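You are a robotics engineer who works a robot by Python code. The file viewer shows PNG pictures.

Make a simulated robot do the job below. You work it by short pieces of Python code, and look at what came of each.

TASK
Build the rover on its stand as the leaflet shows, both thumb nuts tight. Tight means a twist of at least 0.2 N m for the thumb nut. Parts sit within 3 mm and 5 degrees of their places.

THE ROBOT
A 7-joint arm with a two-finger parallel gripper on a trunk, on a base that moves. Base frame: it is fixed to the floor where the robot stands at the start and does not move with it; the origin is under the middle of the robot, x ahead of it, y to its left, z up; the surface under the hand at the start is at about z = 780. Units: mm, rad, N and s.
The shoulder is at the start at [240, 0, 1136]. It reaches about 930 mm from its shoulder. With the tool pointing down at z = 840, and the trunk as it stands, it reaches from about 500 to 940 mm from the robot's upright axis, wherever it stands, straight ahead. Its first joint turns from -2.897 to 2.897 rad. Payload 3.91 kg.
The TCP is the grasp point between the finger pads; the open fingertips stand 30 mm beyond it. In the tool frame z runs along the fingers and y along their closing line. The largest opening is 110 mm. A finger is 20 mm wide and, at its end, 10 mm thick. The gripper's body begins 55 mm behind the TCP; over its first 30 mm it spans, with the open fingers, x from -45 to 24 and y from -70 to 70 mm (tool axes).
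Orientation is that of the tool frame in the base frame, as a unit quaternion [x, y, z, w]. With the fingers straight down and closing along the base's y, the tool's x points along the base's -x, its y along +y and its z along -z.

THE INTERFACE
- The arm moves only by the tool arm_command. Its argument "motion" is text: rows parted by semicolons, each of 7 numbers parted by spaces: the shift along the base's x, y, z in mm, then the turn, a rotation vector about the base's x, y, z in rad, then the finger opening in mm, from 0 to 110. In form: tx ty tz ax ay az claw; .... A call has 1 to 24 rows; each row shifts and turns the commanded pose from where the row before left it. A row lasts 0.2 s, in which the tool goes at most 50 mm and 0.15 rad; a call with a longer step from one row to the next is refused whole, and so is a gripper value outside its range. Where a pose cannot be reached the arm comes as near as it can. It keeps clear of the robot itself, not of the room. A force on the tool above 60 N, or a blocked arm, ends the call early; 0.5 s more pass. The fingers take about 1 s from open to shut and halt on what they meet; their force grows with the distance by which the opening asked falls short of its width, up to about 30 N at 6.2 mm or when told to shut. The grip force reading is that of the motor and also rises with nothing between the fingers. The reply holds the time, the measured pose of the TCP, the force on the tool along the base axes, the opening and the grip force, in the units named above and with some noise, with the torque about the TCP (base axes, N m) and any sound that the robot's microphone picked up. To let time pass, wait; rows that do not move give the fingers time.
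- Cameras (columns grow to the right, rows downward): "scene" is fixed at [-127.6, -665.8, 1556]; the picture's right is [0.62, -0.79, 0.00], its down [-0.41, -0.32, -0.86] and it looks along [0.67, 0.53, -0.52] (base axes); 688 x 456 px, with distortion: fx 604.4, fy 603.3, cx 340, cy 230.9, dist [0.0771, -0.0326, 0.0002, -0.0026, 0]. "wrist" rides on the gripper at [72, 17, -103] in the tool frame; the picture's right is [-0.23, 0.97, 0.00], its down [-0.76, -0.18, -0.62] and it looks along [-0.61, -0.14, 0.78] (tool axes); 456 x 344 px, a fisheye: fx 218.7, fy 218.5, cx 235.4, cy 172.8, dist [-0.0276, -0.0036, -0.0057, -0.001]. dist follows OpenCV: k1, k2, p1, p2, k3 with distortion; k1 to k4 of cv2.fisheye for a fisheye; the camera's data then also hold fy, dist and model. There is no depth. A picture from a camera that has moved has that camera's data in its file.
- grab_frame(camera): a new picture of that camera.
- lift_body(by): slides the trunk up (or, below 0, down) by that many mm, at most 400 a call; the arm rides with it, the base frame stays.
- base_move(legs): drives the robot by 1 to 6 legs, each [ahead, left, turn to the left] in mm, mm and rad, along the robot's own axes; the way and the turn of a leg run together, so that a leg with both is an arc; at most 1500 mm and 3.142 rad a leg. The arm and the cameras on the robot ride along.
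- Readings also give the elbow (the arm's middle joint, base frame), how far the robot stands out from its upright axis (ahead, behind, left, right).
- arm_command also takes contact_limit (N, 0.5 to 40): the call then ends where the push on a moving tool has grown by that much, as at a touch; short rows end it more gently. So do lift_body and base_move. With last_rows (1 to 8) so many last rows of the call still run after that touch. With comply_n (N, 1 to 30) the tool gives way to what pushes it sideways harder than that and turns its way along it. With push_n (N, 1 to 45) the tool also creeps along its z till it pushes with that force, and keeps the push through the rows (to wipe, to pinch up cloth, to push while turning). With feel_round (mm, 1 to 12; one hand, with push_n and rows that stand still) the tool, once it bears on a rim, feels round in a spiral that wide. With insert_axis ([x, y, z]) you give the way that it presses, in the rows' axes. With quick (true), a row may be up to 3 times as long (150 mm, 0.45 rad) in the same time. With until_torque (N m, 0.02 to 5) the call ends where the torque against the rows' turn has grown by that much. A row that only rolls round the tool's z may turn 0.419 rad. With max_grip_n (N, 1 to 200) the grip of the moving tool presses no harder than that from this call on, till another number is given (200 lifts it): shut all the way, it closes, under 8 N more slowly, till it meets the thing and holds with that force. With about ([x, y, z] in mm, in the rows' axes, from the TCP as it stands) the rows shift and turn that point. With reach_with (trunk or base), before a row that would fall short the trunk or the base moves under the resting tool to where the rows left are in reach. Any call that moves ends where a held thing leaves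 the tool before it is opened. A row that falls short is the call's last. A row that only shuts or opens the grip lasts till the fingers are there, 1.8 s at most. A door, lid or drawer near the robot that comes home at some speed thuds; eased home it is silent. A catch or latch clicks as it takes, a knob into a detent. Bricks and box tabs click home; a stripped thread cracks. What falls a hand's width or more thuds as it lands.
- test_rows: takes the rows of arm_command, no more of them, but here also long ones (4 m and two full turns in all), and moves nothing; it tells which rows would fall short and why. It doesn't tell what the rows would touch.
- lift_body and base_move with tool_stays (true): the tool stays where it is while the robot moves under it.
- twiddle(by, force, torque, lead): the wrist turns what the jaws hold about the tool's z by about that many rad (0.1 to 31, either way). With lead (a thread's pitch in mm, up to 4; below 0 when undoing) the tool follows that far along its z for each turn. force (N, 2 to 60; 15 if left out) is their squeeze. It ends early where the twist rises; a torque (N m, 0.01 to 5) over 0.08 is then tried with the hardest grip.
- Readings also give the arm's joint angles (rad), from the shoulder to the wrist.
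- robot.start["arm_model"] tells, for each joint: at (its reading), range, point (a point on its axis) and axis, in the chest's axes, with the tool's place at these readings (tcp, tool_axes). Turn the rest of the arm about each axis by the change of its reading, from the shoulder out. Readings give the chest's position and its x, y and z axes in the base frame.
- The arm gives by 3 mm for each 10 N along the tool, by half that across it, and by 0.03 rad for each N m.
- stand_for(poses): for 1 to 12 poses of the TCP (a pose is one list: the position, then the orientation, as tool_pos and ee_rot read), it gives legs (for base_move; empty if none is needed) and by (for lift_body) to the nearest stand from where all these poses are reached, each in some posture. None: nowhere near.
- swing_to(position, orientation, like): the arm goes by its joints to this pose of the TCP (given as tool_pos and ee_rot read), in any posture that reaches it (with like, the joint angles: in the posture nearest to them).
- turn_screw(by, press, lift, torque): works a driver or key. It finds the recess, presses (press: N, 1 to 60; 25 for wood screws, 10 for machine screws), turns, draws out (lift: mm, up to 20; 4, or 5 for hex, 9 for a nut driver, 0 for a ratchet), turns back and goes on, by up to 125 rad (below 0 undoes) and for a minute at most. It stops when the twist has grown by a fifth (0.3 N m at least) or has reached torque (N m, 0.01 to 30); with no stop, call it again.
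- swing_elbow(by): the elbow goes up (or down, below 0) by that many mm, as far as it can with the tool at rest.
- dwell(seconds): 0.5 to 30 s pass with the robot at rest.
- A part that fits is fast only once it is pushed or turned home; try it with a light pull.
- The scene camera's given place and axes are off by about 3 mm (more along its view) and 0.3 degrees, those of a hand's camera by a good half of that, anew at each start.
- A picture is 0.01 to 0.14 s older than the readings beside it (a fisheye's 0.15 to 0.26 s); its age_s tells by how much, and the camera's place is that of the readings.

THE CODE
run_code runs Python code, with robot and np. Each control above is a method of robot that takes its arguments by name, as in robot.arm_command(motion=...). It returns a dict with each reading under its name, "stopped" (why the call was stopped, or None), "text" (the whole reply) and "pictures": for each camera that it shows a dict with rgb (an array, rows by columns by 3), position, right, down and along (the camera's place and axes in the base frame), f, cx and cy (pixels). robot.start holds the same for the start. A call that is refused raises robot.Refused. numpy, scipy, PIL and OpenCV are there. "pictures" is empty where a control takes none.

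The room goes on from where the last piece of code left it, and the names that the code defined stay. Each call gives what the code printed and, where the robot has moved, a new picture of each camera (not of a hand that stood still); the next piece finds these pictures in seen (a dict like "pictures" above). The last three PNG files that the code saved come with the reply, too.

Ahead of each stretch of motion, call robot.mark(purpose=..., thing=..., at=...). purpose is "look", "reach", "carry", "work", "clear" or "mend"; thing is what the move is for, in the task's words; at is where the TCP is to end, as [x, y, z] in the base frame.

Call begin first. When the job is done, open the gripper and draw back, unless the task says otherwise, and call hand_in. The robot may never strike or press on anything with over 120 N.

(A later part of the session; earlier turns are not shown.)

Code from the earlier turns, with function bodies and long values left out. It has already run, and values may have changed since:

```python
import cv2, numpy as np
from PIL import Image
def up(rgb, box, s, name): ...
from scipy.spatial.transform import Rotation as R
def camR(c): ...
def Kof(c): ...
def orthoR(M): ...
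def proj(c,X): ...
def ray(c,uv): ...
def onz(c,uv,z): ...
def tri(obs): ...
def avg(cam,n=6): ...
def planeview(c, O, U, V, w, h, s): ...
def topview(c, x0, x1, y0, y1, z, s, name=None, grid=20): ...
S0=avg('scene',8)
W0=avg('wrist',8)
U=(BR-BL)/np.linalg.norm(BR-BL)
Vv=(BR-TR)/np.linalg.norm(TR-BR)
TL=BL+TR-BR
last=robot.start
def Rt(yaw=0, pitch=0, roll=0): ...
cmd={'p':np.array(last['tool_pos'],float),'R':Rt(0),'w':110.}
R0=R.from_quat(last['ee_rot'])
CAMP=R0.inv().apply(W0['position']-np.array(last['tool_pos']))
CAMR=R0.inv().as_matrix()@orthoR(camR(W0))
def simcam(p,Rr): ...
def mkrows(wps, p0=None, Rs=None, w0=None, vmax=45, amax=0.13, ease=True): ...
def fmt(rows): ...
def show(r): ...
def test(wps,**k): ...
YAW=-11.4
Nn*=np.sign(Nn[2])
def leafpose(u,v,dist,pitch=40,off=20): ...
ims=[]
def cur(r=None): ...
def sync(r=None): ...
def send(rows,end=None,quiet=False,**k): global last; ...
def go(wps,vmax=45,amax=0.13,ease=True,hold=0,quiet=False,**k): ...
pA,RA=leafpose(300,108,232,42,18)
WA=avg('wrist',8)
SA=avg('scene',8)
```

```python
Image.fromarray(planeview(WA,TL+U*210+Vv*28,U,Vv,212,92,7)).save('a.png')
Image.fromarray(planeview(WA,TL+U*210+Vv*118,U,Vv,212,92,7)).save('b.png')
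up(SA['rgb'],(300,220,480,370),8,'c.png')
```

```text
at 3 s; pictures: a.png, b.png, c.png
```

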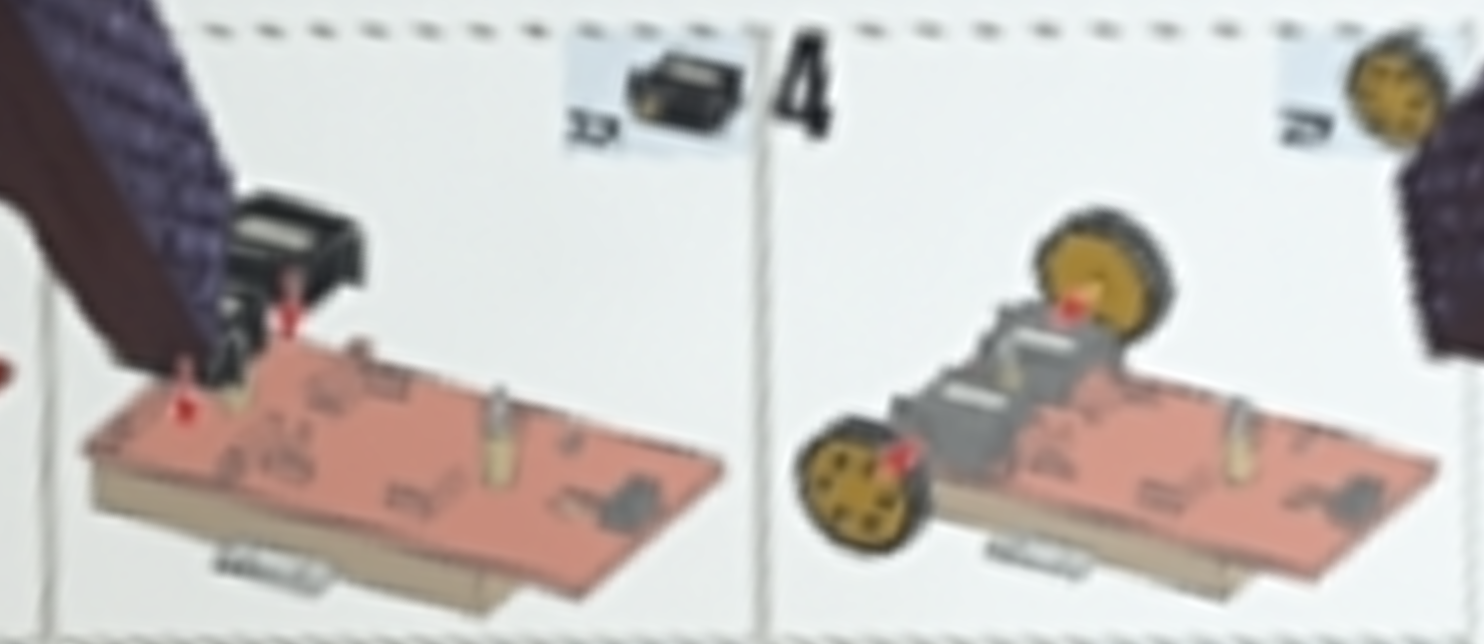

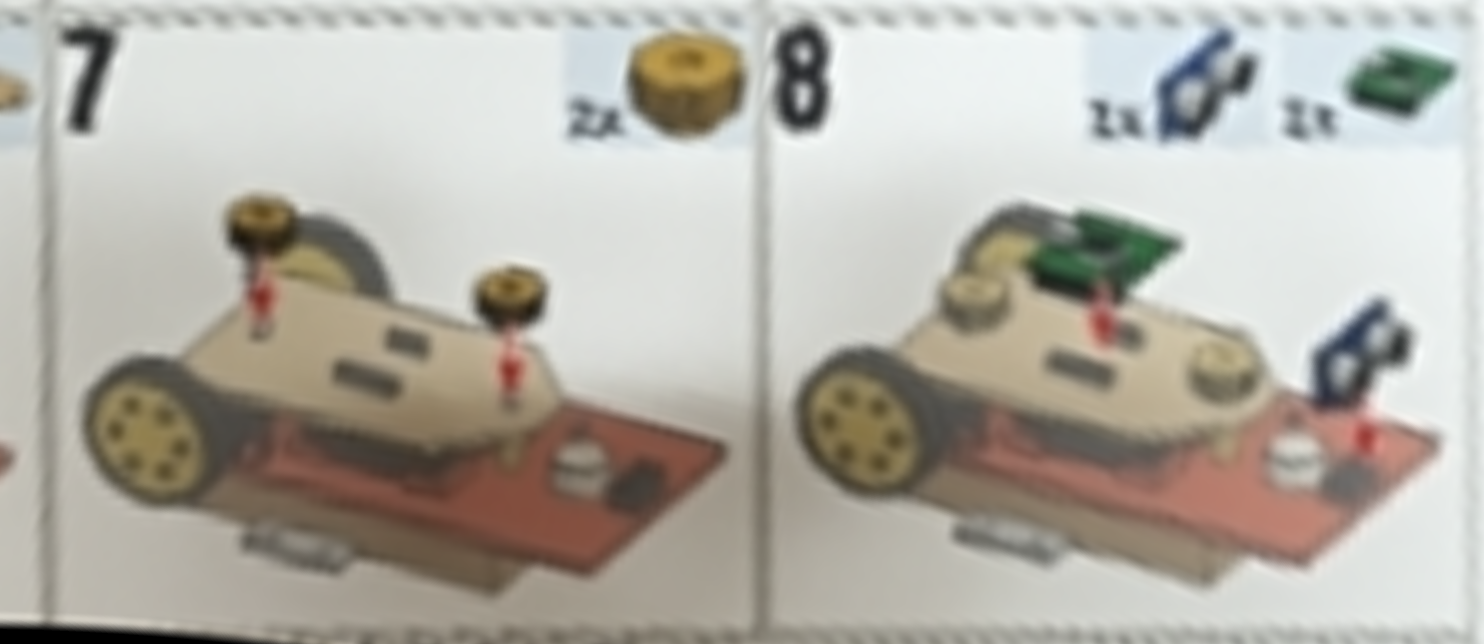

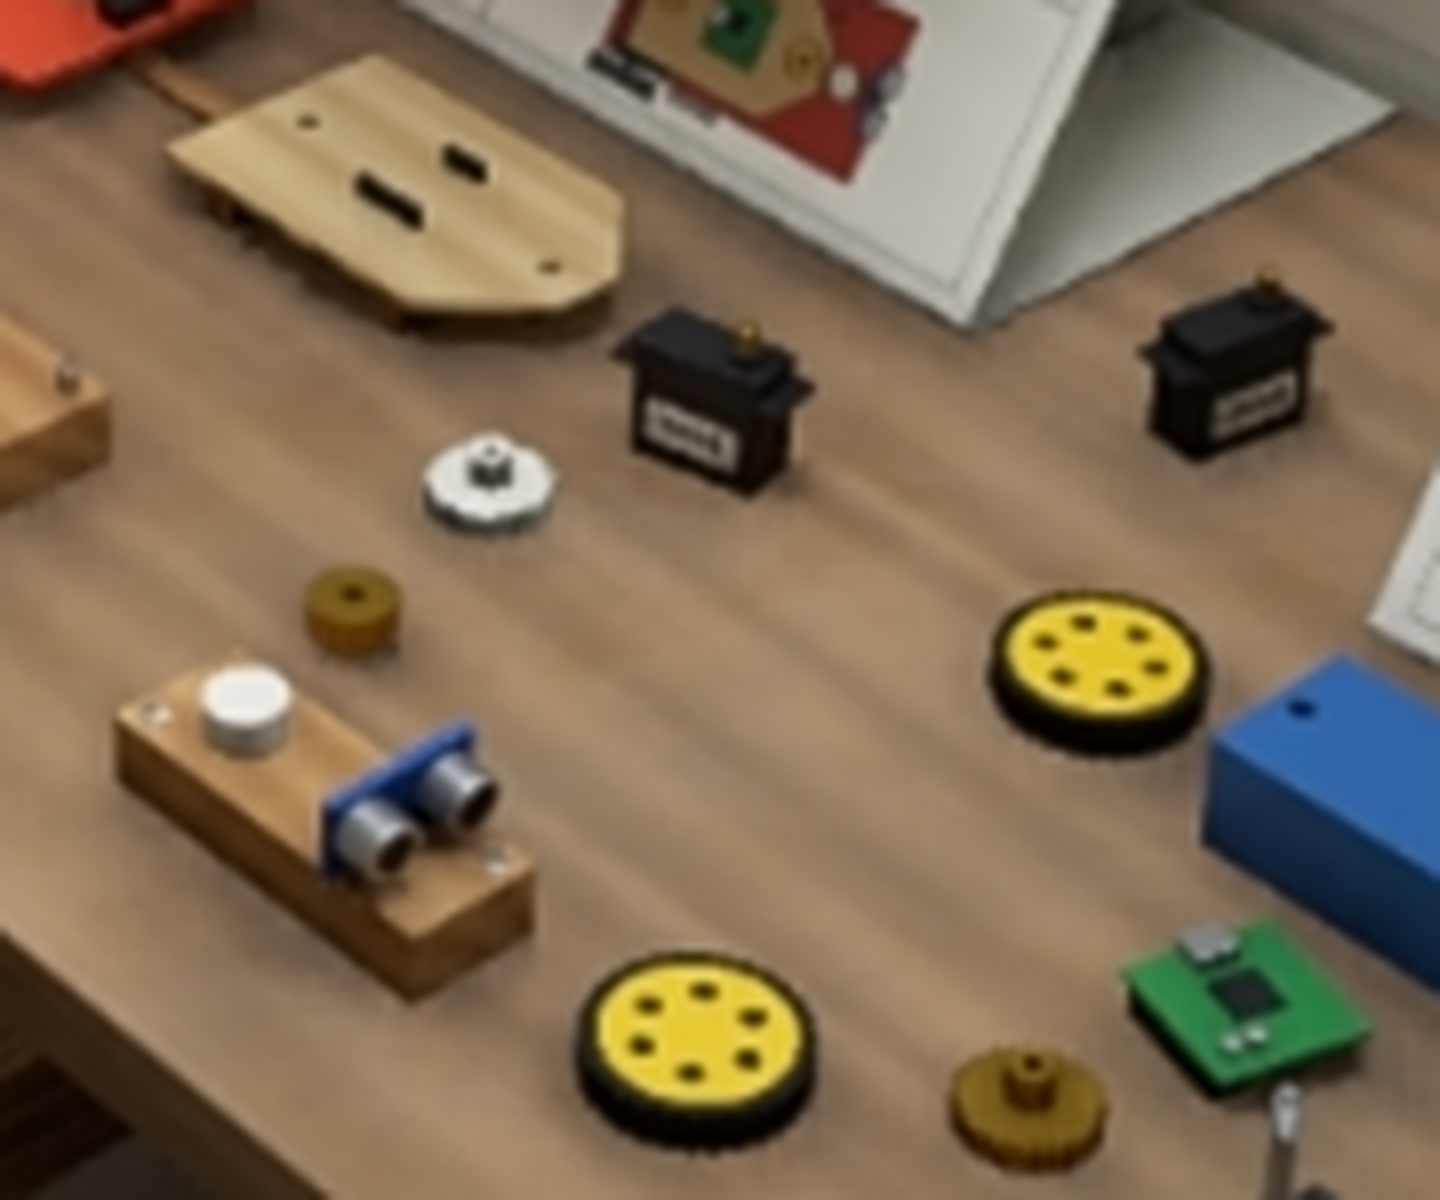

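```python
pB,RB=leafpose(190,100,205,42,18)
test([(pB,RB,110)])
robot.mark(purpose='look',thing='leaflet',at=list(pB))
go([(pB,RB,110)])
WB=avg('wrist',8)
Image.fromarray(planeview(WB,TL+U*108+Vv*28,U,Vv,212,92,7)).save('a.png')
Image.fromarray(planeview(WB,TL+U*5+Vv*118,U,Vv,212,92,7)).save('b.png')
```

```text
tcp [ 982.68  100.24 1030.1 ] tip clearance 52.459582719724736 tip z 1014.4994231670486
4 rows
every row is in reach
t 4.3 pos [983.4, 99.9, 1030.5] rot [0.094, 0.929, -0.036, 0.357] F [-0.4, 0.0, -0.1] T [0.04, -0.01, 0.01] w 109.9 g 0.0 | stopped: None
   > joints allow a turn about the tool's z of: [3.142, -2.793]
at 4 s; pictures: scene, wrist, a.png, b.png
```

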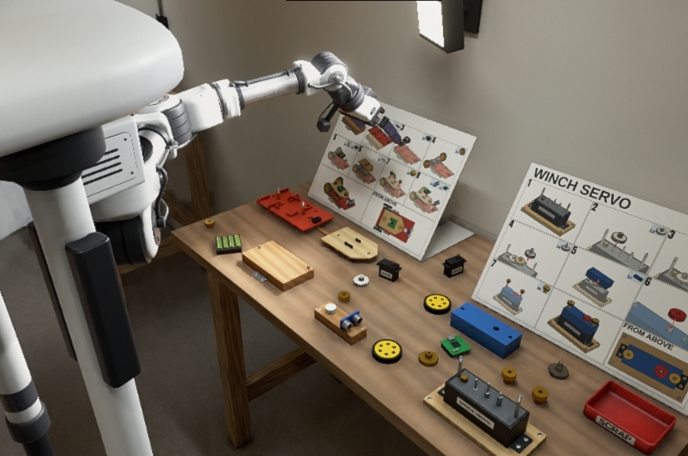

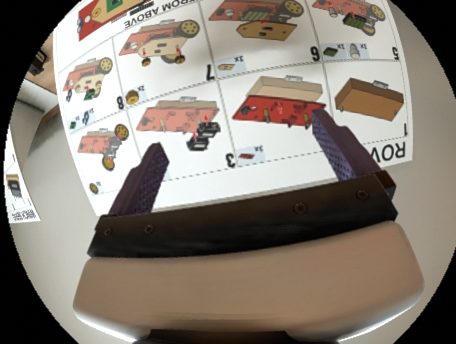

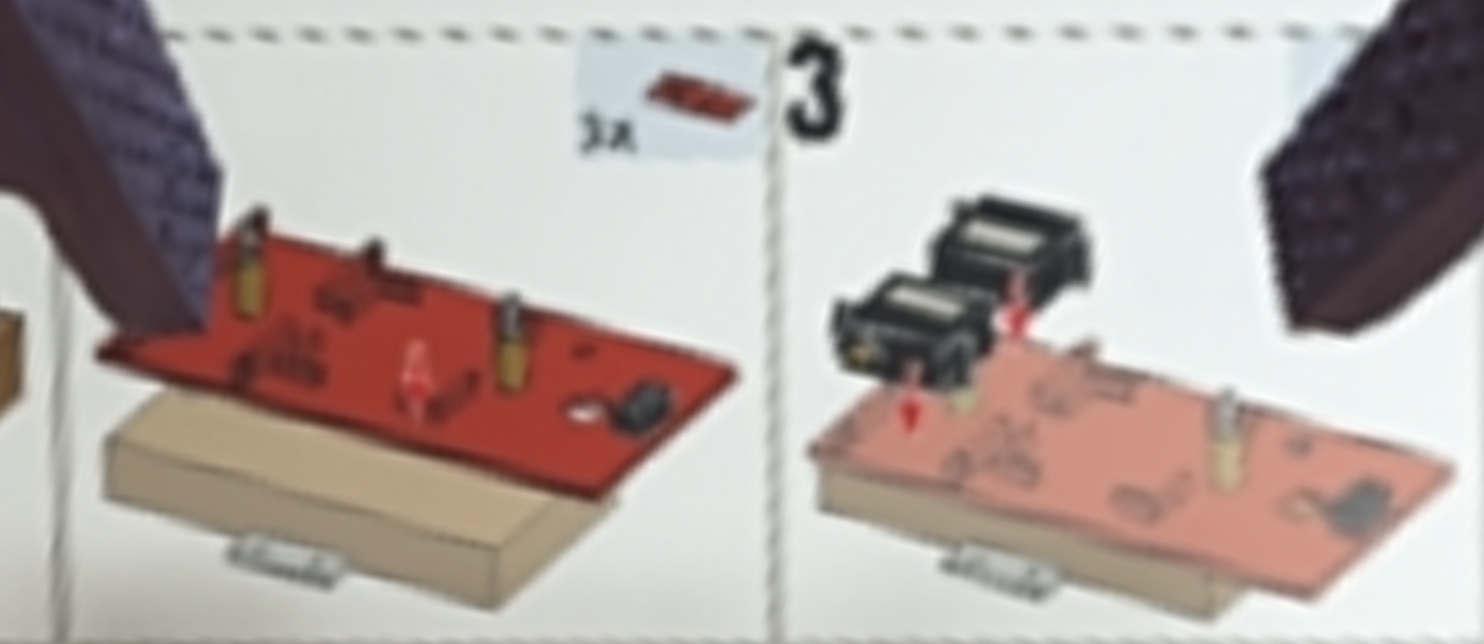

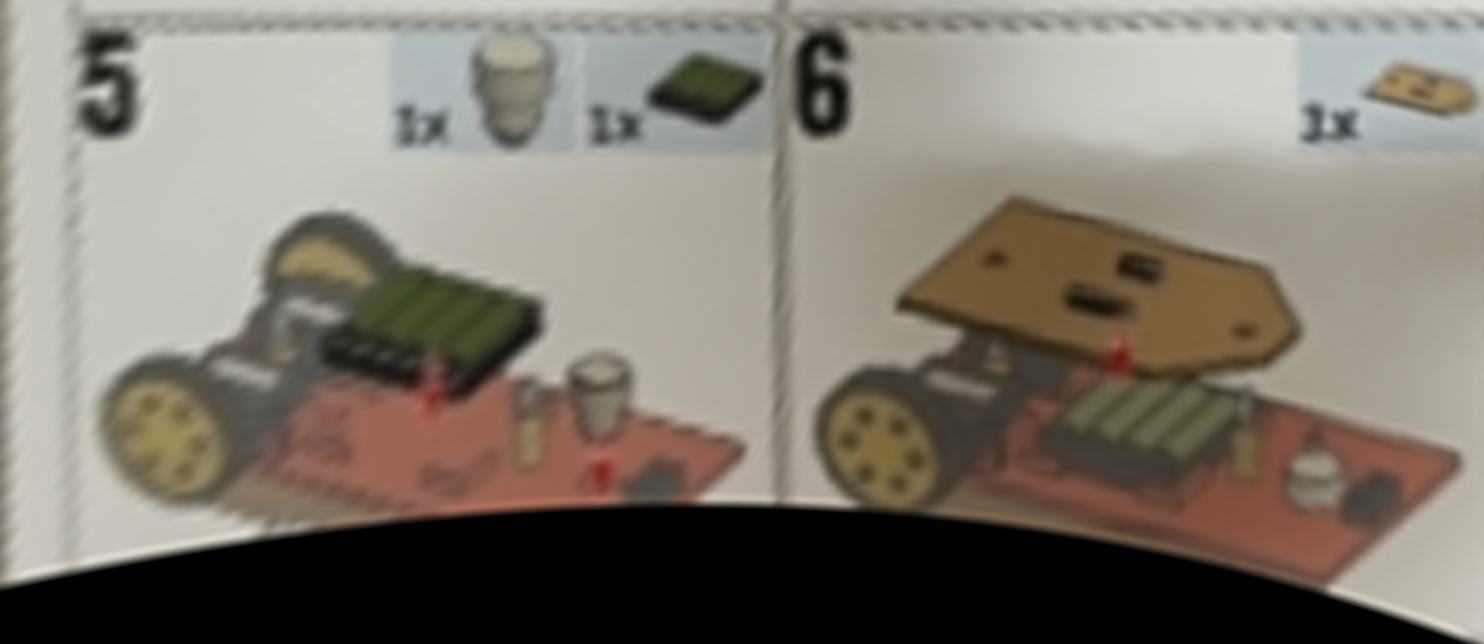

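```python
AM=robot.start['arm_model']
Q0=np.array(AM['at']); QR=np.array(AM['range']); JP=np.array(AM['point']); JA=np.array(AM['axis']); JA/=np.linalg.norm(JA,axis=1)[:,None]
T0=np.array(AM['tcp']); TA=orthoR(np.array(AM['tool_axes']).T)
def rod(a,t):
    K=np.array([[0,-a[2],a[1]],[a[2],0,-a[0]],[-a[1],a[0],0]]); return np.eye(3)+np.sin(t)*K+(1-np.cos(t))*K@K
def fk(q):
    M=np.eye(3); t=np.zeros(3); pts=[];axs=[]
    for i in range(7):
        pts.append(M@JP[i]+t); axs.append(M@JA[i])
        Ri=rod(JA[i],q[i]-Q0[i]); t=t+M@(JP[i]-Ri@JP[i]); M=M@Ri
    return M@T0+t,M@TA,np.array(pts),np.array(axs)
p,M,pts,axs=fk(np.array(last['joint angles'])); print(p+last['chest position'],last['tool_pos'],last['joint angles'],last['chest position'],last['elbow'],pts+last['chest position'])
def ik(p,Rr,q,chest,hd=0,it=120,marg=0.03):
    H=R.from_euler('z',hd).as_matrix(); pt=H.T@(np.array(p)-chest); Mt=H.T@Rr.as_matrix(); q=np.array(q,float)
    for k in range(it):
        pp,M,pts,axs=fk(q); e=np.r_[(pt-pp)/300,R.from_matrix(Mt@M.T).as_rotvec()]
        if np.linalg.norm(e)<1e-3: return q,True
        J=np.vstack([np.cross(axs,pp-pts).T/300,axs.T])
        act=np.ones(7)
        for _ in range(3):
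            Ja=J*act; dq=Ja.T@np.linalg.solve(Ja@Ja.T+1e-3*np.eye(6),e)
            bad=((q<=QR[:,0]+marg+1e-9)&(dq<0))|((q>=QR[:,1]-marg-1e-9)&(dq>0))
            if not bad.any(): break
            act[bad]=0
        dq*=min(1,0.3/max(abs(dq).max(),1e-9)); q=np.clip(q+dq,QR[:,0]+marg,QR[:,1]-marg)
    return q,False
print(QR)
print(last['text'])
# zero pose geometry
p,M,pts,axs=fk(np.zeros(7)); print(p,pts,axs)
```

```text
[ 983.68  100.58 1031.95] [983.4, 99.9, 1030.5] [-0.833, 1.573, 1.454, 1.26, -1.356, -0.97, -0.272] [140.7, 0.7, 1140.4] [509.1, 240.8, 1147.1] [[ 240.7     0.7  1240.4 ]
 [ 240.7     0.7  1140.4 ]
 [ 313.35   80.59 1140.63]
 [ 508.73  243.48 1145.3 ]
 [ 627.7   228.34 1156.99]
 [ 849.26  128.01 1184.29]
 [ 895.16  118.65 1132.26]]
[[-2.86  2.86]
 [-1.15  2.16]
 [-2.57  2.57]
 [ 0.03  2.57]
 [-2.86  2.86]
 [-2.01  2.01]
 [-3.    3.  ]]
time: 4.3
tool_pos: [983.4, 99.9, 1030.5]
ee_rot: [0.094, 0.929, -0.036, 0.357]
contact_force: [-0.4, 0.0, -0.1]
ft_torque: [0.04, -0.01, 0.01]
width: 109.9
grip_force: 0.0
joint angles: [-0.833, 1.573, 1.454, 1.26, -1.356, -0.97, -0.272]
elbow: [509.1, 240.8, 1147.1]
joints allow a turn about the tool's z of: [3.142, -2.793]
trunk travel left (down, up): [-651.0, 32.0]
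robot x, y, heading: [-1.7, -1.3, 0.004]
stands out: [1022.0, 340.0, 340.0, 340.0]
chest position: [140.7, 0.7, 1140.4]
chest axes: [[1.0, 0.0, 0.0001], [0.0, 1.0, 0.0], [-0.0001, 0.0, 1.0]]
[  99.93   -0.01 -924.91] [[ 100.      0.    100.  ]
 [ 100.      0.      0.  ]
 [  99.99   -0.03 -107.99]
 [ 135.25   -0.03 -359.95]
 [  99.95   -0.02 -475.16]
 [  99.91   -0.03 -719.91]
 [  99.9    -0.02 -789.91]] [[ 0.  0. -1.]
 [ 0. -1.  0.]
 [-0. -0. -1.]
 [ 0. -1. -0.]
 [-0.  0. -1.]
 [ 0. -1. -0.]
 [-0.  0. -1.]]
at 4 s; pictures: none, as the robot has not moved
```

```python
def Rzx(z,x):
    z=np.array(z,float); z/=np.linalg.norm(z); x=np.array(x,float); x=x-z*(x@z); x/=np.linalg.norm(x)
    return R.from_matrix(np.stack([x,np.cross(z,x),z],1))
Z=np.array([0,0,1.])
e2=np.array([np.cos(np.radians(-10)),np.sin(np.radians(-10)),0]); e1=np.cross(e2,Z)
print(e1,e2)
def side(sgn,al,cam_up=True):
    a=-sgn*e2; al=np.radians(al); z=a*np.sin(al)-Z*np.cos(al)
    Rr=Rzx(z,Z if cam_up else -Z); p=np.array([675,200,825.])+sgn*58*e2-22*z
    return p,Rr
keys={'chassis':([865,285,815],Rt(-100)),'chassis+':([865,285,815],Rt(80)),'stand':([660,120,835],Rt(-100)),
 'far45u':side(1,45),'far55u':side(1,55),'far45d':side(1,45,False),'far35d':side(1,35,False),'near45u':side(-1,45),'near55u':side(-1,55),'near45d':side(-1,45,False),
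 'nut':([705,400,812],Rt(0)),'board':([675,-305,812],Rt(30))}
rng=np.random.default_rng(0)
def best(p,Rr,chest,n=10):
    b=None
    for k in range(n):
        q0=np.array([rng.uniform(-1,1),rng.uniform(1,2),rng.uniform(-2.5,2.5),rng.uniform(.8,2),rng.uniform(-2.5,2.5),rng.uniform(-1.5,1.5),rng.uniform(-2,2)])
        q,ok=ik(p,Rr,q0,chest,it=60)
        if ok:
            m=np.minimum(q-QR[:,0],QR[:,1]-q).min()
            if b is None or m>b[0]: b=(m,q)
    return b
for bx,by in [(0,0),(60,60),(120,60)]:
    print('base',bx,by)
    for k,(p,Rr) in keys.items():
        b=best(p,Rr,np.array([140+bx,by,1140.]))
        print('  ',k,None if b is None else (round(b[0],2),b[1], (fk(b[1])[2][3]+[140+bx,by,1140]).round()))
print(robot.stand_for(poses=[list(map(float,p))+list(map(float,Rr.as_quat())) for p,Rr in keys.values()])['text'])
```

```text
[-0.17 -0.98  0.  ] [ 0.98 -0.17  0.  ]
base 0 0
   chassis (np.float64(0.51), array([-0.06,  1.32, -1.41,  0.73, -1.86,  1.49, -0.61]), array([ 588.,   56., 1057.]))
   chassis+ (np.float64(0.68), array([-0.79,  1.49,  1.84,  0.73,  1.43,  1.33,  1.8 ]), array([ 517.,  229., 1100.]))
   stand (np.float64(0.5), array([-1.3 ,  1.39,  1.72,  2.  , -1.34, -1.51,  1.02]), array([ 368.,  331., 1070.]))
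   far45u (np.float64(0.23), array([ 0.14,  1.5 , -1.99,  0.83,  2.37, -1.78,  0.79]), array([ 599.,  -19., 1101.]))
   far55u (np.float64(0.03), array([-0.07,  1.47, -2.37,  0.45,  2.79, -1.98,  0.58]), array([ 593.,   48., 1079.]))
   far45d (np.float64(0.26), array([ 0.12,  1.55, -2.1 ,  0.83,  2.48, -1.74, -2.39]), array([ 601.,  -12., 1114.]))
   far35d (np.float64(0.33), array([ 0.16,  1.7 , -2.23,  1.07, -0.61,  1.49,  0.78]), array([ 600.,  -29., 1166.]))
   near45u (np.float64(0.27), array([ 0.17,  1.74, -2.16,  2.3 , -2.39,  1.62,  2.47]), array([ 598.,  -33., 1182.]))
   near55u (np.float64(0.28), array([-1.73, -0.16,  0.78,  2.29,  2.4 ,  1.66,  0.89]), array([269., -28., 781.]))
   near45d (np.float64(0.27), array([ 0.21,  1.68, -2.12,  2.3 , -2.43,  1.66, -0.72]), array([ 598.,  -46., 1162.]))
   nut (np.float64(0.65), array([-0.1 ,  1.51, -1.83,  1.25,  1.6 , -1.3 ,  1.35]), array([ 594.,   69., 1111.]))
   board (np.float64(0.66), array([-0.2 ,  1.5 ,  1.82,  1.63,  1.66,  1.33,  1.17]), array([ 598.,   37., 1107.]))
base 60 60
   chassis (np.float64(0.63), array([-1.  ,  1.53,  1.85,  1.28, -1.61, -1.3 ,  1.47]), array([ 522.,  345., 1117.]))
   chassis+ (np.float64(0.34), array([-1.01,  1.15,  1.32,  1.28,  2.05,  1.67,  1.55]), array([ 506.,  323., 1001.]))
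   stand (np.float64(0.33), array([-1.32,  1.36,  1.77,  2.24, -1.29, -1.54,  0.8 ]), array([ 421.,  391., 1059.]))
   far45u (np.float64(0.41), array([ 0.4 ,  1.63, -2.08,  1.29,  2.42, -1.59,  0.84]), array([ 644.,  -52., 1142.]))
   far55u (np.float64(0.28), array([ 0.3 ,  1.6 , -2.21,  1.11, -0.53,  1.73, -2.42]), array([ 653.,  -19., 1131.]))
   far45d (np.float64(0.3), array([ 0.33,  1.73, -2.26,  1.29, -0.55,  1.52,  0.74]), array([ 649.,  -29., 1175.]))
   far35d (np.float64(0.34), array([ 0.54,  1.44, -1.75,  1.45,  2.  , -1.66, -2.06]), array([ 622.,  -95., 1085.]))
   near45u (np.float64(0.04), array([-0.78, -0.27, -0.06,  2.53,  2.48,  1.72,  0.71]), array([255.,  19., 784.]))
   near55u (np.float64(0.06), array([ 1.15,  0.59, -2.35,  2.5 ,  2.56,  1.91,  1.25]), array([397., -94., 828.]))
   near45d (np.float64(0.04), array([-1.95,  1.69,  2.23,  2.53,  2.82,  0.5 ,  2.11]), array([ 191.,  404., 1162.]))
   nut (np.float64(0.58), array([-1.49,  1.58,  1.9 ,  1.64, -1.56, -1.24, -0.15]), array([ 363.,  416., 1134.]))
   board (np.float64(0.5), array([0.  , 1.66, 1.98, 1.66, 1.51, 1.16, 0.99]), array([ 660.,   27., 1160.]))
base 120 60
   chassis (np.float64(0.56), array([ 0.37,  1.39, -1.7 ,  1.54, -1.75,  1.44, -0.2 ]), array([ 703.,  -34., 1072.]))
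   chassis+ (np.float64(0.64), array([ 0.35,  1.46, -1.77,  1.54,  1.47, -1.37, -0.19]), array([ 707.,  -32., 1095.]))
   stand (np.float64(0.15), array([ 0.94,  1.7 , -1.96,  2.41, -1.79,  1.22,  0.09]), array([ 597., -211., 1171.]))
   far45u (np.float64(0.38), array([ 0.46,  1.73, -2.16,  1.56,  2.49, -1.42,  0.89]), array([ 694.,  -74., 1177.]))
   far55u (np.float64(0.35), array([ 0.49,  1.53, -2.02,  1.41, -0.72,  1.66, -2.2 ]), array([ 692.,  -81., 1110.]))
   far45d (np.float64(0.45), array([ 0.56,  1.55, -1.95,  1.56, -0.87,  1.56,  1.04]), array([ 683., -102., 1119.]))
   far35d (np.float64(0.54), array([ 0.61,  1.57, -1.9 ,  1.7 , -1.04,  1.47,  1.14]), array([ 674., -120., 1127.]))
   near45u None
   near55u None
   near45d None
   nut (np.float64(0.16), array([-0.16,  2.  , -2.35,  1.81,  1.94, -0.77,  1.64]), array([ 689.,  140., 1268.]))
   board (np.float64(0.43), array([0.04, 1.74, 2.03, 1.82, 1.51, 1.08, 0.81]), array([ 716.,   13., 1184.]))
legs: [[150.0, 0.0, 0.0]]
by: -300.0
at 4 s; pictures: scene, wrist
```

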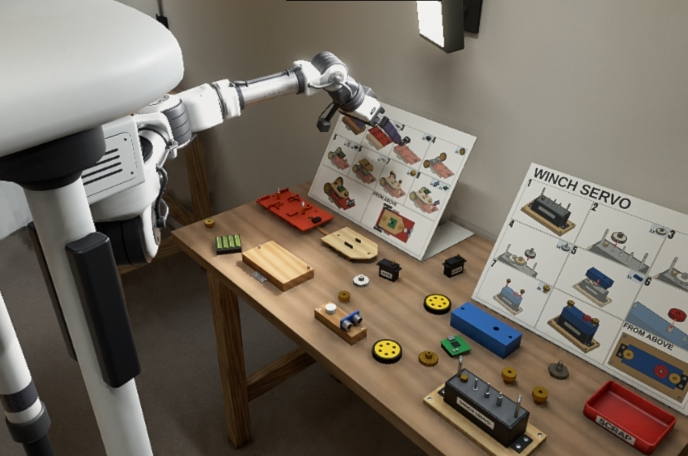

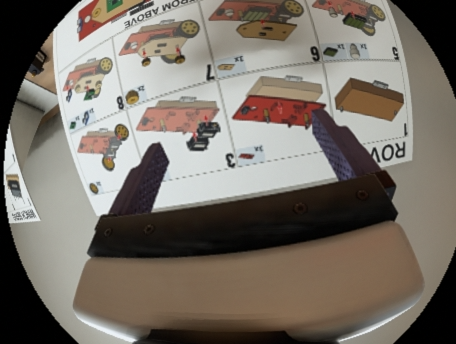

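```python
def zoom(c,box,s,name=None,step=10,pts=None):
    x0,y0,x1,y1=box
    i,j=np.meshgrid(np.arange(int((x1-x0)*s)),np.arange(int((y1-y0)*s)))
    im=cv2.remap(c['rgb'],(x0+i/s).astype(np.float32),(y0+j/s).astype(np.float32),cv2.INTER_CUBIC).copy()
    if step:
        for x in range(int(np.ceil(x0/step)*step),int(x1),step):
            k=int(round((x-x0)*s)); cv2.line(im,(k,0),(k,8),(0,255,255),1); cv2.putText(im,str(x),(k-12,20),0,0.4,(0,255,255),1)
        for y in range(int(np.ceil(y0/step)*step),int(y1),step):
            k=int(round((y-y0)*s)); cv2.line(im,(0,k),(8,k),(0,255,255),1); cv2.putText(im,str(y),(10,k+4),0,0.4,(0,255,255),1)
    if pts is not None:
        for u,v in pts:
            if np.isfinite(u) and abs(u)<5000 and abs(v)<5000: cv2.drawMarker(im,(int(round((u-x0)*s)),int(round((v-y0)*s))),(0,255,0),cv2.MARKER_CROSS,9,1)
    if name: Image.fromarray(im).save(name)
    return im
SB=avg('scene',10)
zoom(SB,(200,175,380,300),8,'a.png')
zoom(W0,(370,65,456,190),9,'b.png')
C=onz(SB,[(256,200.3),(286.7,188.5),(334,216.5),(303,231.2)],792); print(C,C.mean(0),np.linalg.norm(C[1]-C[0]),np.linalg.norm(C[2]-C[3]),np.linalg.norm(C[3]-C[0]))
for yw in (-100,80):
    test([([850,250,1000],Rt(YAW+(yw-YAW)*.5,10),110),([855,280,905],Rt(yw),110),([858,280,815],None,110),([858,280,880],None,110),([660,120,880],None,110),([660,120,835],None,110)])
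```

```text
[[857.98 390.91 792.  ]
 [959.86 373.51 792.  ]
 [918.03 172.71 792.  ]
 [814.35 187.04 792.  ]] [887.55 281.04 792.  ] 103.35828683788826 104.66707403857295 208.4872256147278
25 rows
Traceback (most recent call last):
  File "code11", line 21, in <module>
    test([([850,250,1000],Rt(YAW+(yw-YAW)*.5,10),110),([855,280,905],Rt(yw),110),([858,280,815],None,110),([858,280,880],None,110),([660,120,880],None,110),([660,120,835],None,110)])
    ~~~~^^^^^^^^^^^^^^^^^^^^^^^^^^^^^^^^^^^^^^^^^^^^^^^^^^^^^^^^^^^^^^^^^^^^^^^^^^^^^^^^^^^^^^^^^^^^^^^^^^^^^^^^^^^^^^^^^^^^^^^^^^^^^^^^^^^^^^^^^^^^^^^^^^^^^^^^^^^^^^^^^^^^^^^^^^^^^^
  File "code4", line 40, in test
    rows,_=mkrows(wps,**k); print(len(rows),'rows'); r=robot.test_rows(motion=fmt(rows)); print(r['text'])
                                                       ~~~~~~~~~~~~~~~^^^^^^^^^^^^^^^^^^
Refused: the rows must be a list of 1 to 24 entries
at 4 s; pictures: a.png, b.png
```

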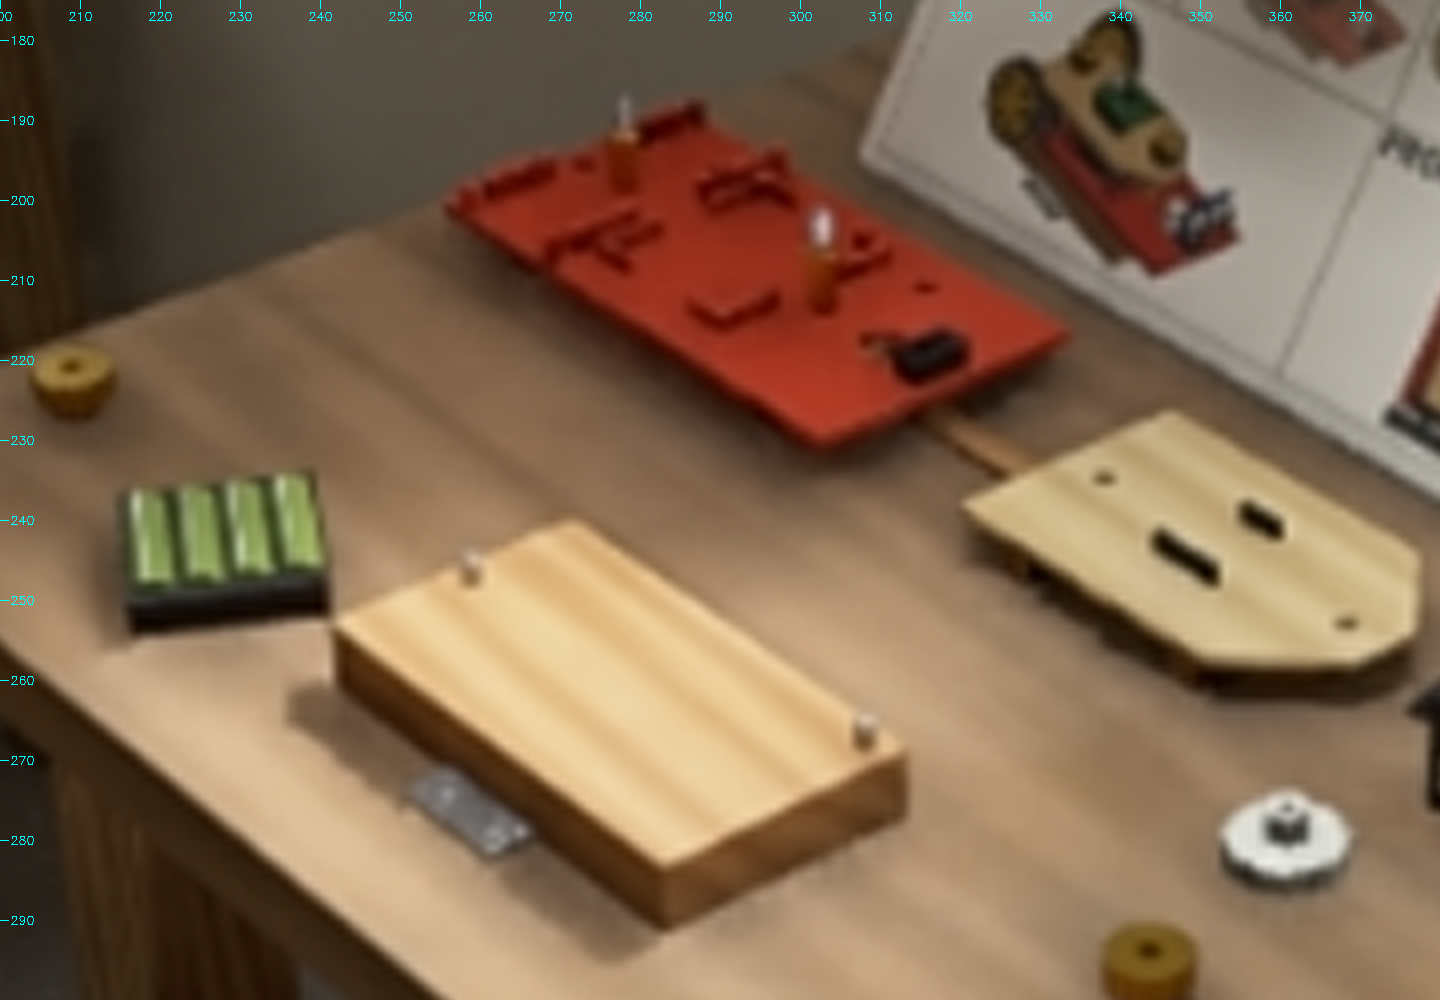

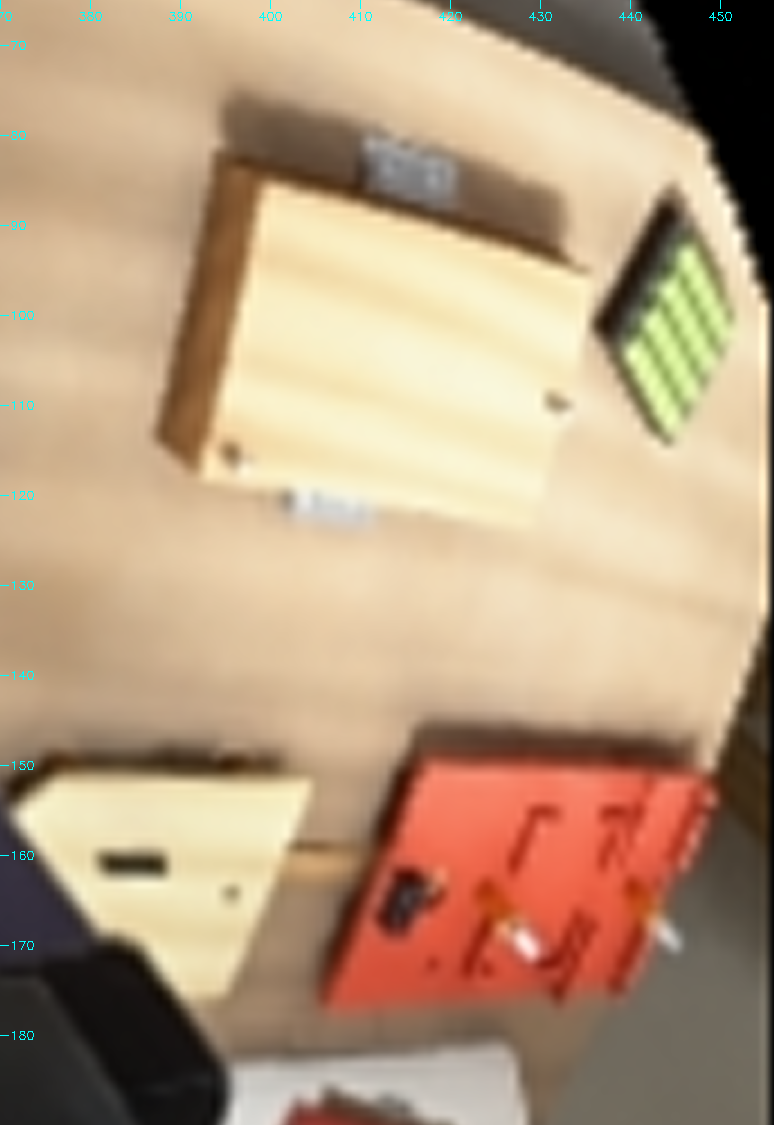

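```python
for n,a,b in [('ch nf',(302.8,230.2),(417.8,150.2)),('ch ff',(333.8,216.3),(405.8,176.6)),('ch nr',(255.5,200.8),(449.3,152.5)),('stud f',(302.8,201),(429.5,171)),('stud r',(278,187),(445.3,170.3)),
  ('st nf',(283.3,283.1),(399.2,85.3)),('st ff',(313.3,268.6),(392.3,118.5)),('st nr',(241.5,253.2),(435.3,95.3)),('st fr',(271.5,240),(428.3,123.8)),('st nf bot',(283.3,291.3),(394.3,81.8)),('pin f',(308,267.5),(395.5,115)),('pin r',(258.8,247.3),(431,109.3))]:
    print(n,*tri([(SB,a),(W0,b)]))
def test(wps,**k):
    p,Rr=cmd['p'],cmd['R']; rows=[]
    for a,b,w in wps:
        a=p if a is None else np.array(a,float); b=Rr if b is None else b
        rows.append(np.r_[a-p,(b*Rr.inv()).as_rotvec(),cmd['w'] if w is None else w]); p,Rr=a,b
    print(robot.test_rows(motion=fmt(rows))['text'])
for yw in (-100,80):
    test([([870,250,980],Rt(YAW+(yw-YAW)*.5,10),110),([870,270,905],Rt(yw),110),([870,270,815],None,110),([870,270,880],None,110),([660,120,880],None,110),([660,120,835],None,110)])
```

```text
ch nf [802.84 175.35 801.37] [3.15, 3.15]
ch ff [873.62 134.59 821.29] [4.7, 4.7]
ch nr [851.28 385.82 792.57] [2.14, 2.14]
stud f [864.15 228.24 836.09] [4.59, 4.59]
stud r [888.66 336.89 832.24] [3.81, 3.81]
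st nf [608.77  58.56 807.69] [3.29, 3.29]
st ff [688.13  44.05 808.17] [2.71, 2.71]
st nr [637.63 213.4  802.82] [4.88, 4.88]
st fr [722.02 201.03 801.22] [5.0, 5.0]
st nf bot [607.43  58.87 787.48] [2.9, 2.9]
pin f [676.43  48.29 814.96] [3.4, 3.4]
pin r [675.99 196.59 805.97] [4.87, 4.87]
every row is in reach
every row is in reach
at 4 s; pictures: scene, wrist
```

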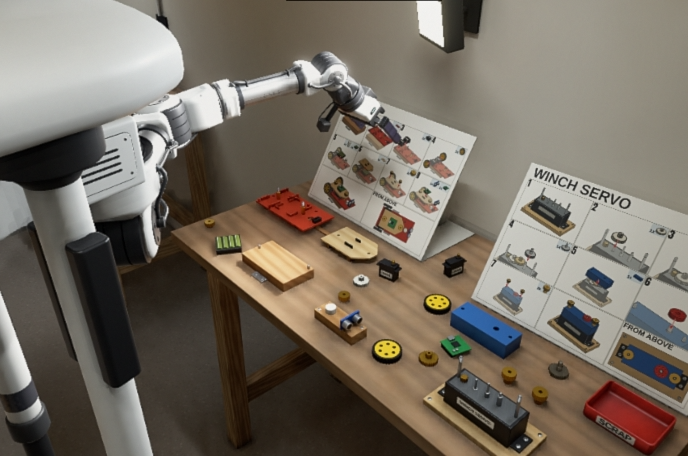

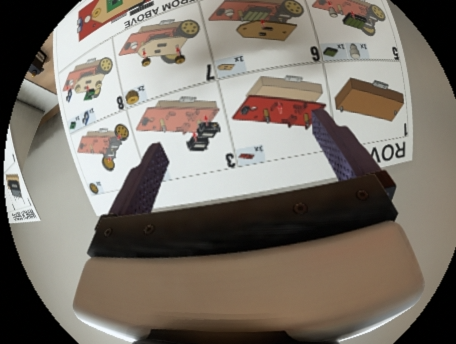

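```python
robot.mark(purpose='reach',thing='chassis',at=[872,275,820])
go([([868,215,985],Rt(-62,8),110)])
W1=avg('wrist',8)
go([([870,275,915],Rt(-100),110)])
W2=avg('wrist',8); S2=avg('scene',6)
zoom(W1,(60,0,456,220),3.5,'a.png',20)
zoom(W2,(60,0,456,220),3.5,'b.png',20)
print(last['joint angles'],last['elbow'])
```

```text
t 6.8 pos [869.5, 213.9, 986.2] rot [0.514, 0.855, -0.038, 0.058] F [0.0, -0.1, 0.5] T [-0.01, 0.02, -0.01] w 109.9 g 0.0 | stopped: None
   > joints allow a turn about the tool's z of: [1.92, -4.014]
t 8.7 pos [870.1, 275.9, 916.2] rot [0.766, 0.642, 0.001, 0.0] F [-0.3, 1.2, -0.4] T [-0.04, -0.01, 0.02] w 109.9 g 0.1 | stopped: None
   > joints allow a turn about the tool's z of: [1.222, -4.712]
[-0.822, 1.508, 1.529, 0.819, -1.496, -1.557, 1.751] [512.0, 238.7, 1126.7]
at 9 s; pictures: scene, wrist, a.png, b.png
```

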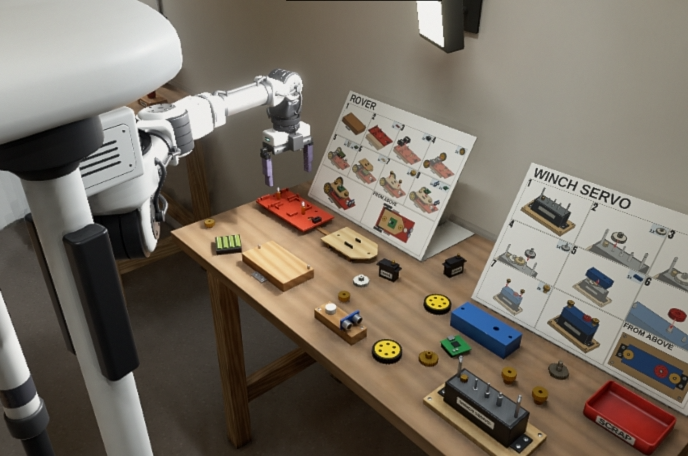

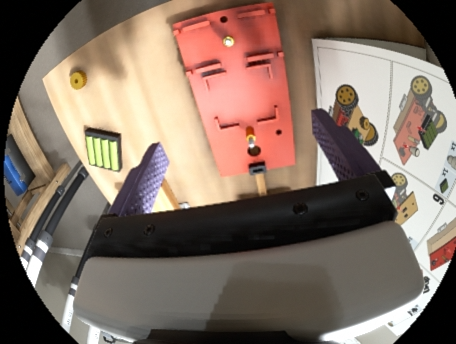

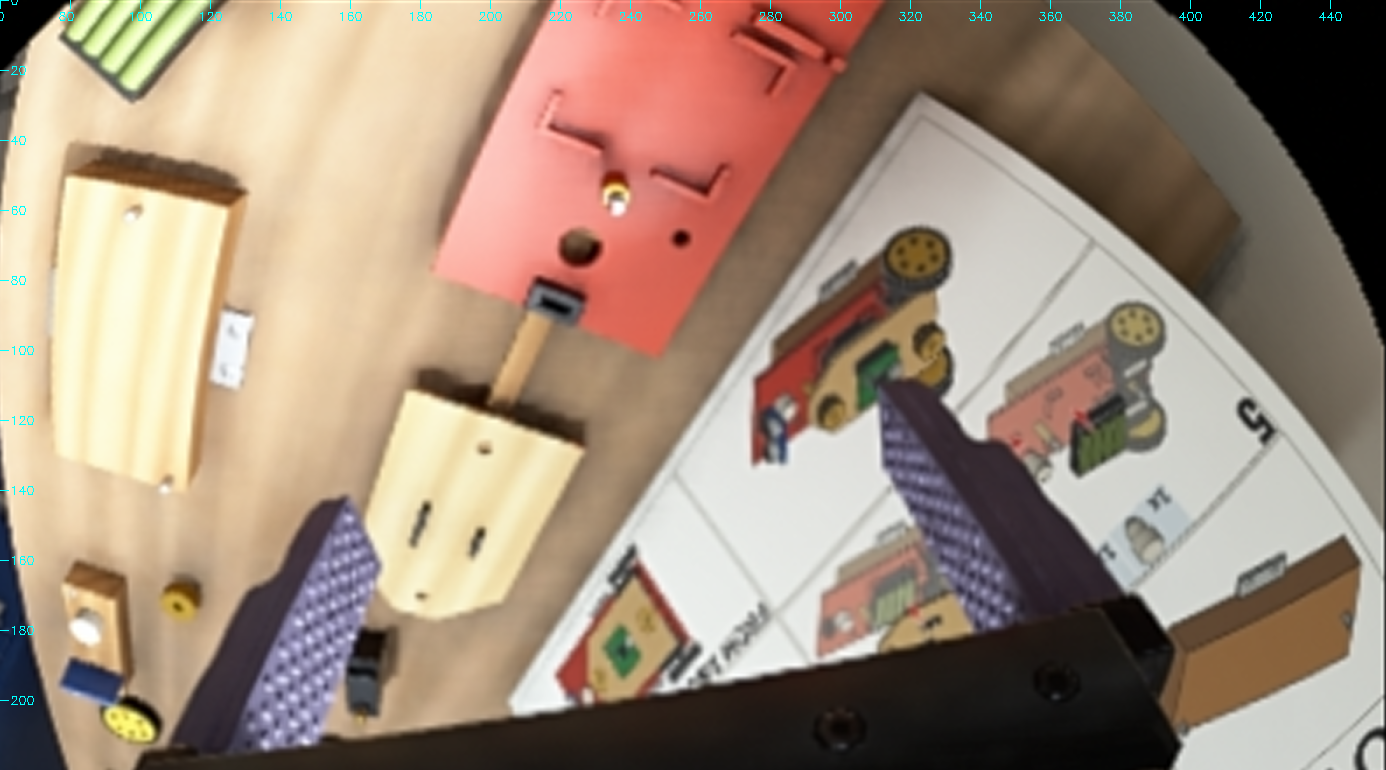

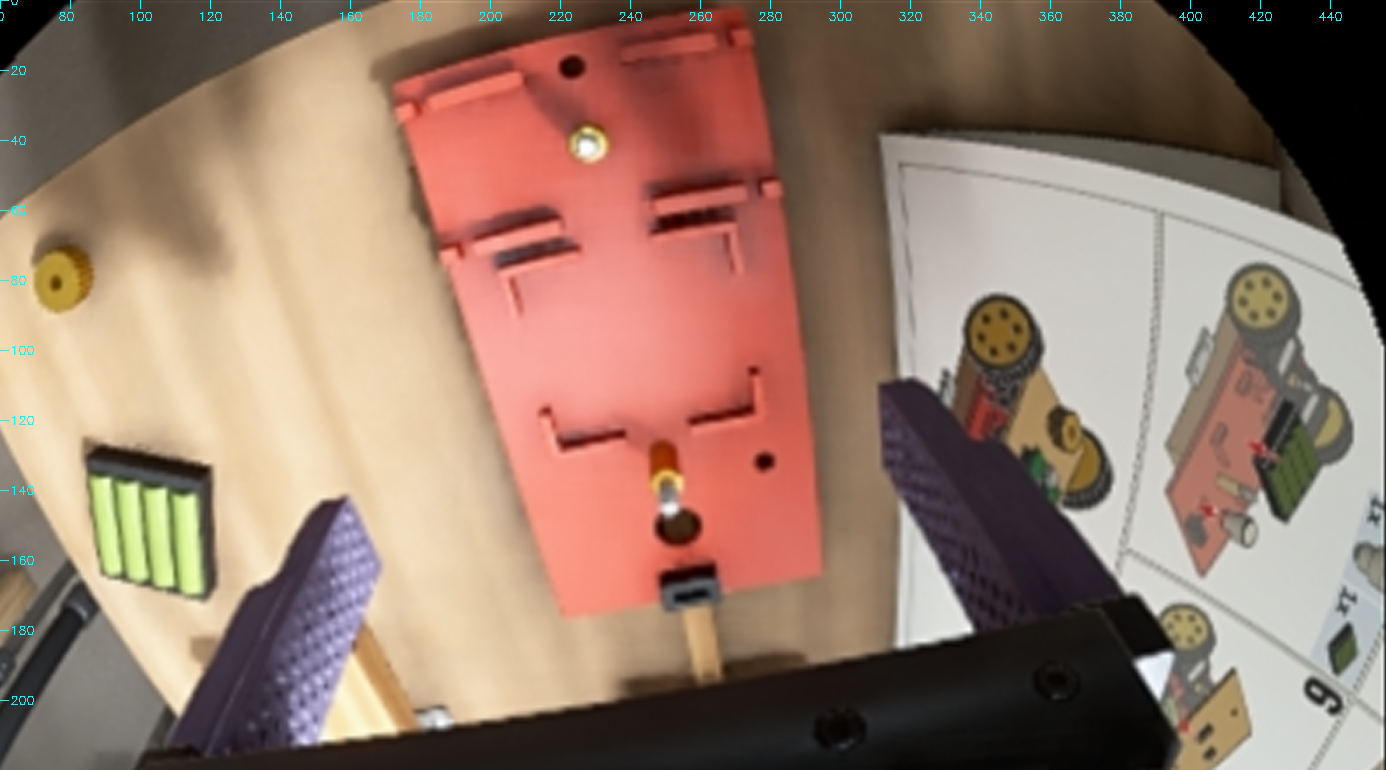

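```python
zoom(W2,(160,0,310,100),9,'a.png',10)
zoom(W2,(190,95,310,195),9,'b.png',10)
zoom(W1,(165,0,315,185),7,'c.png',10)
```

```text
at 9 s; pictures: a.png, b.png, c.png
```

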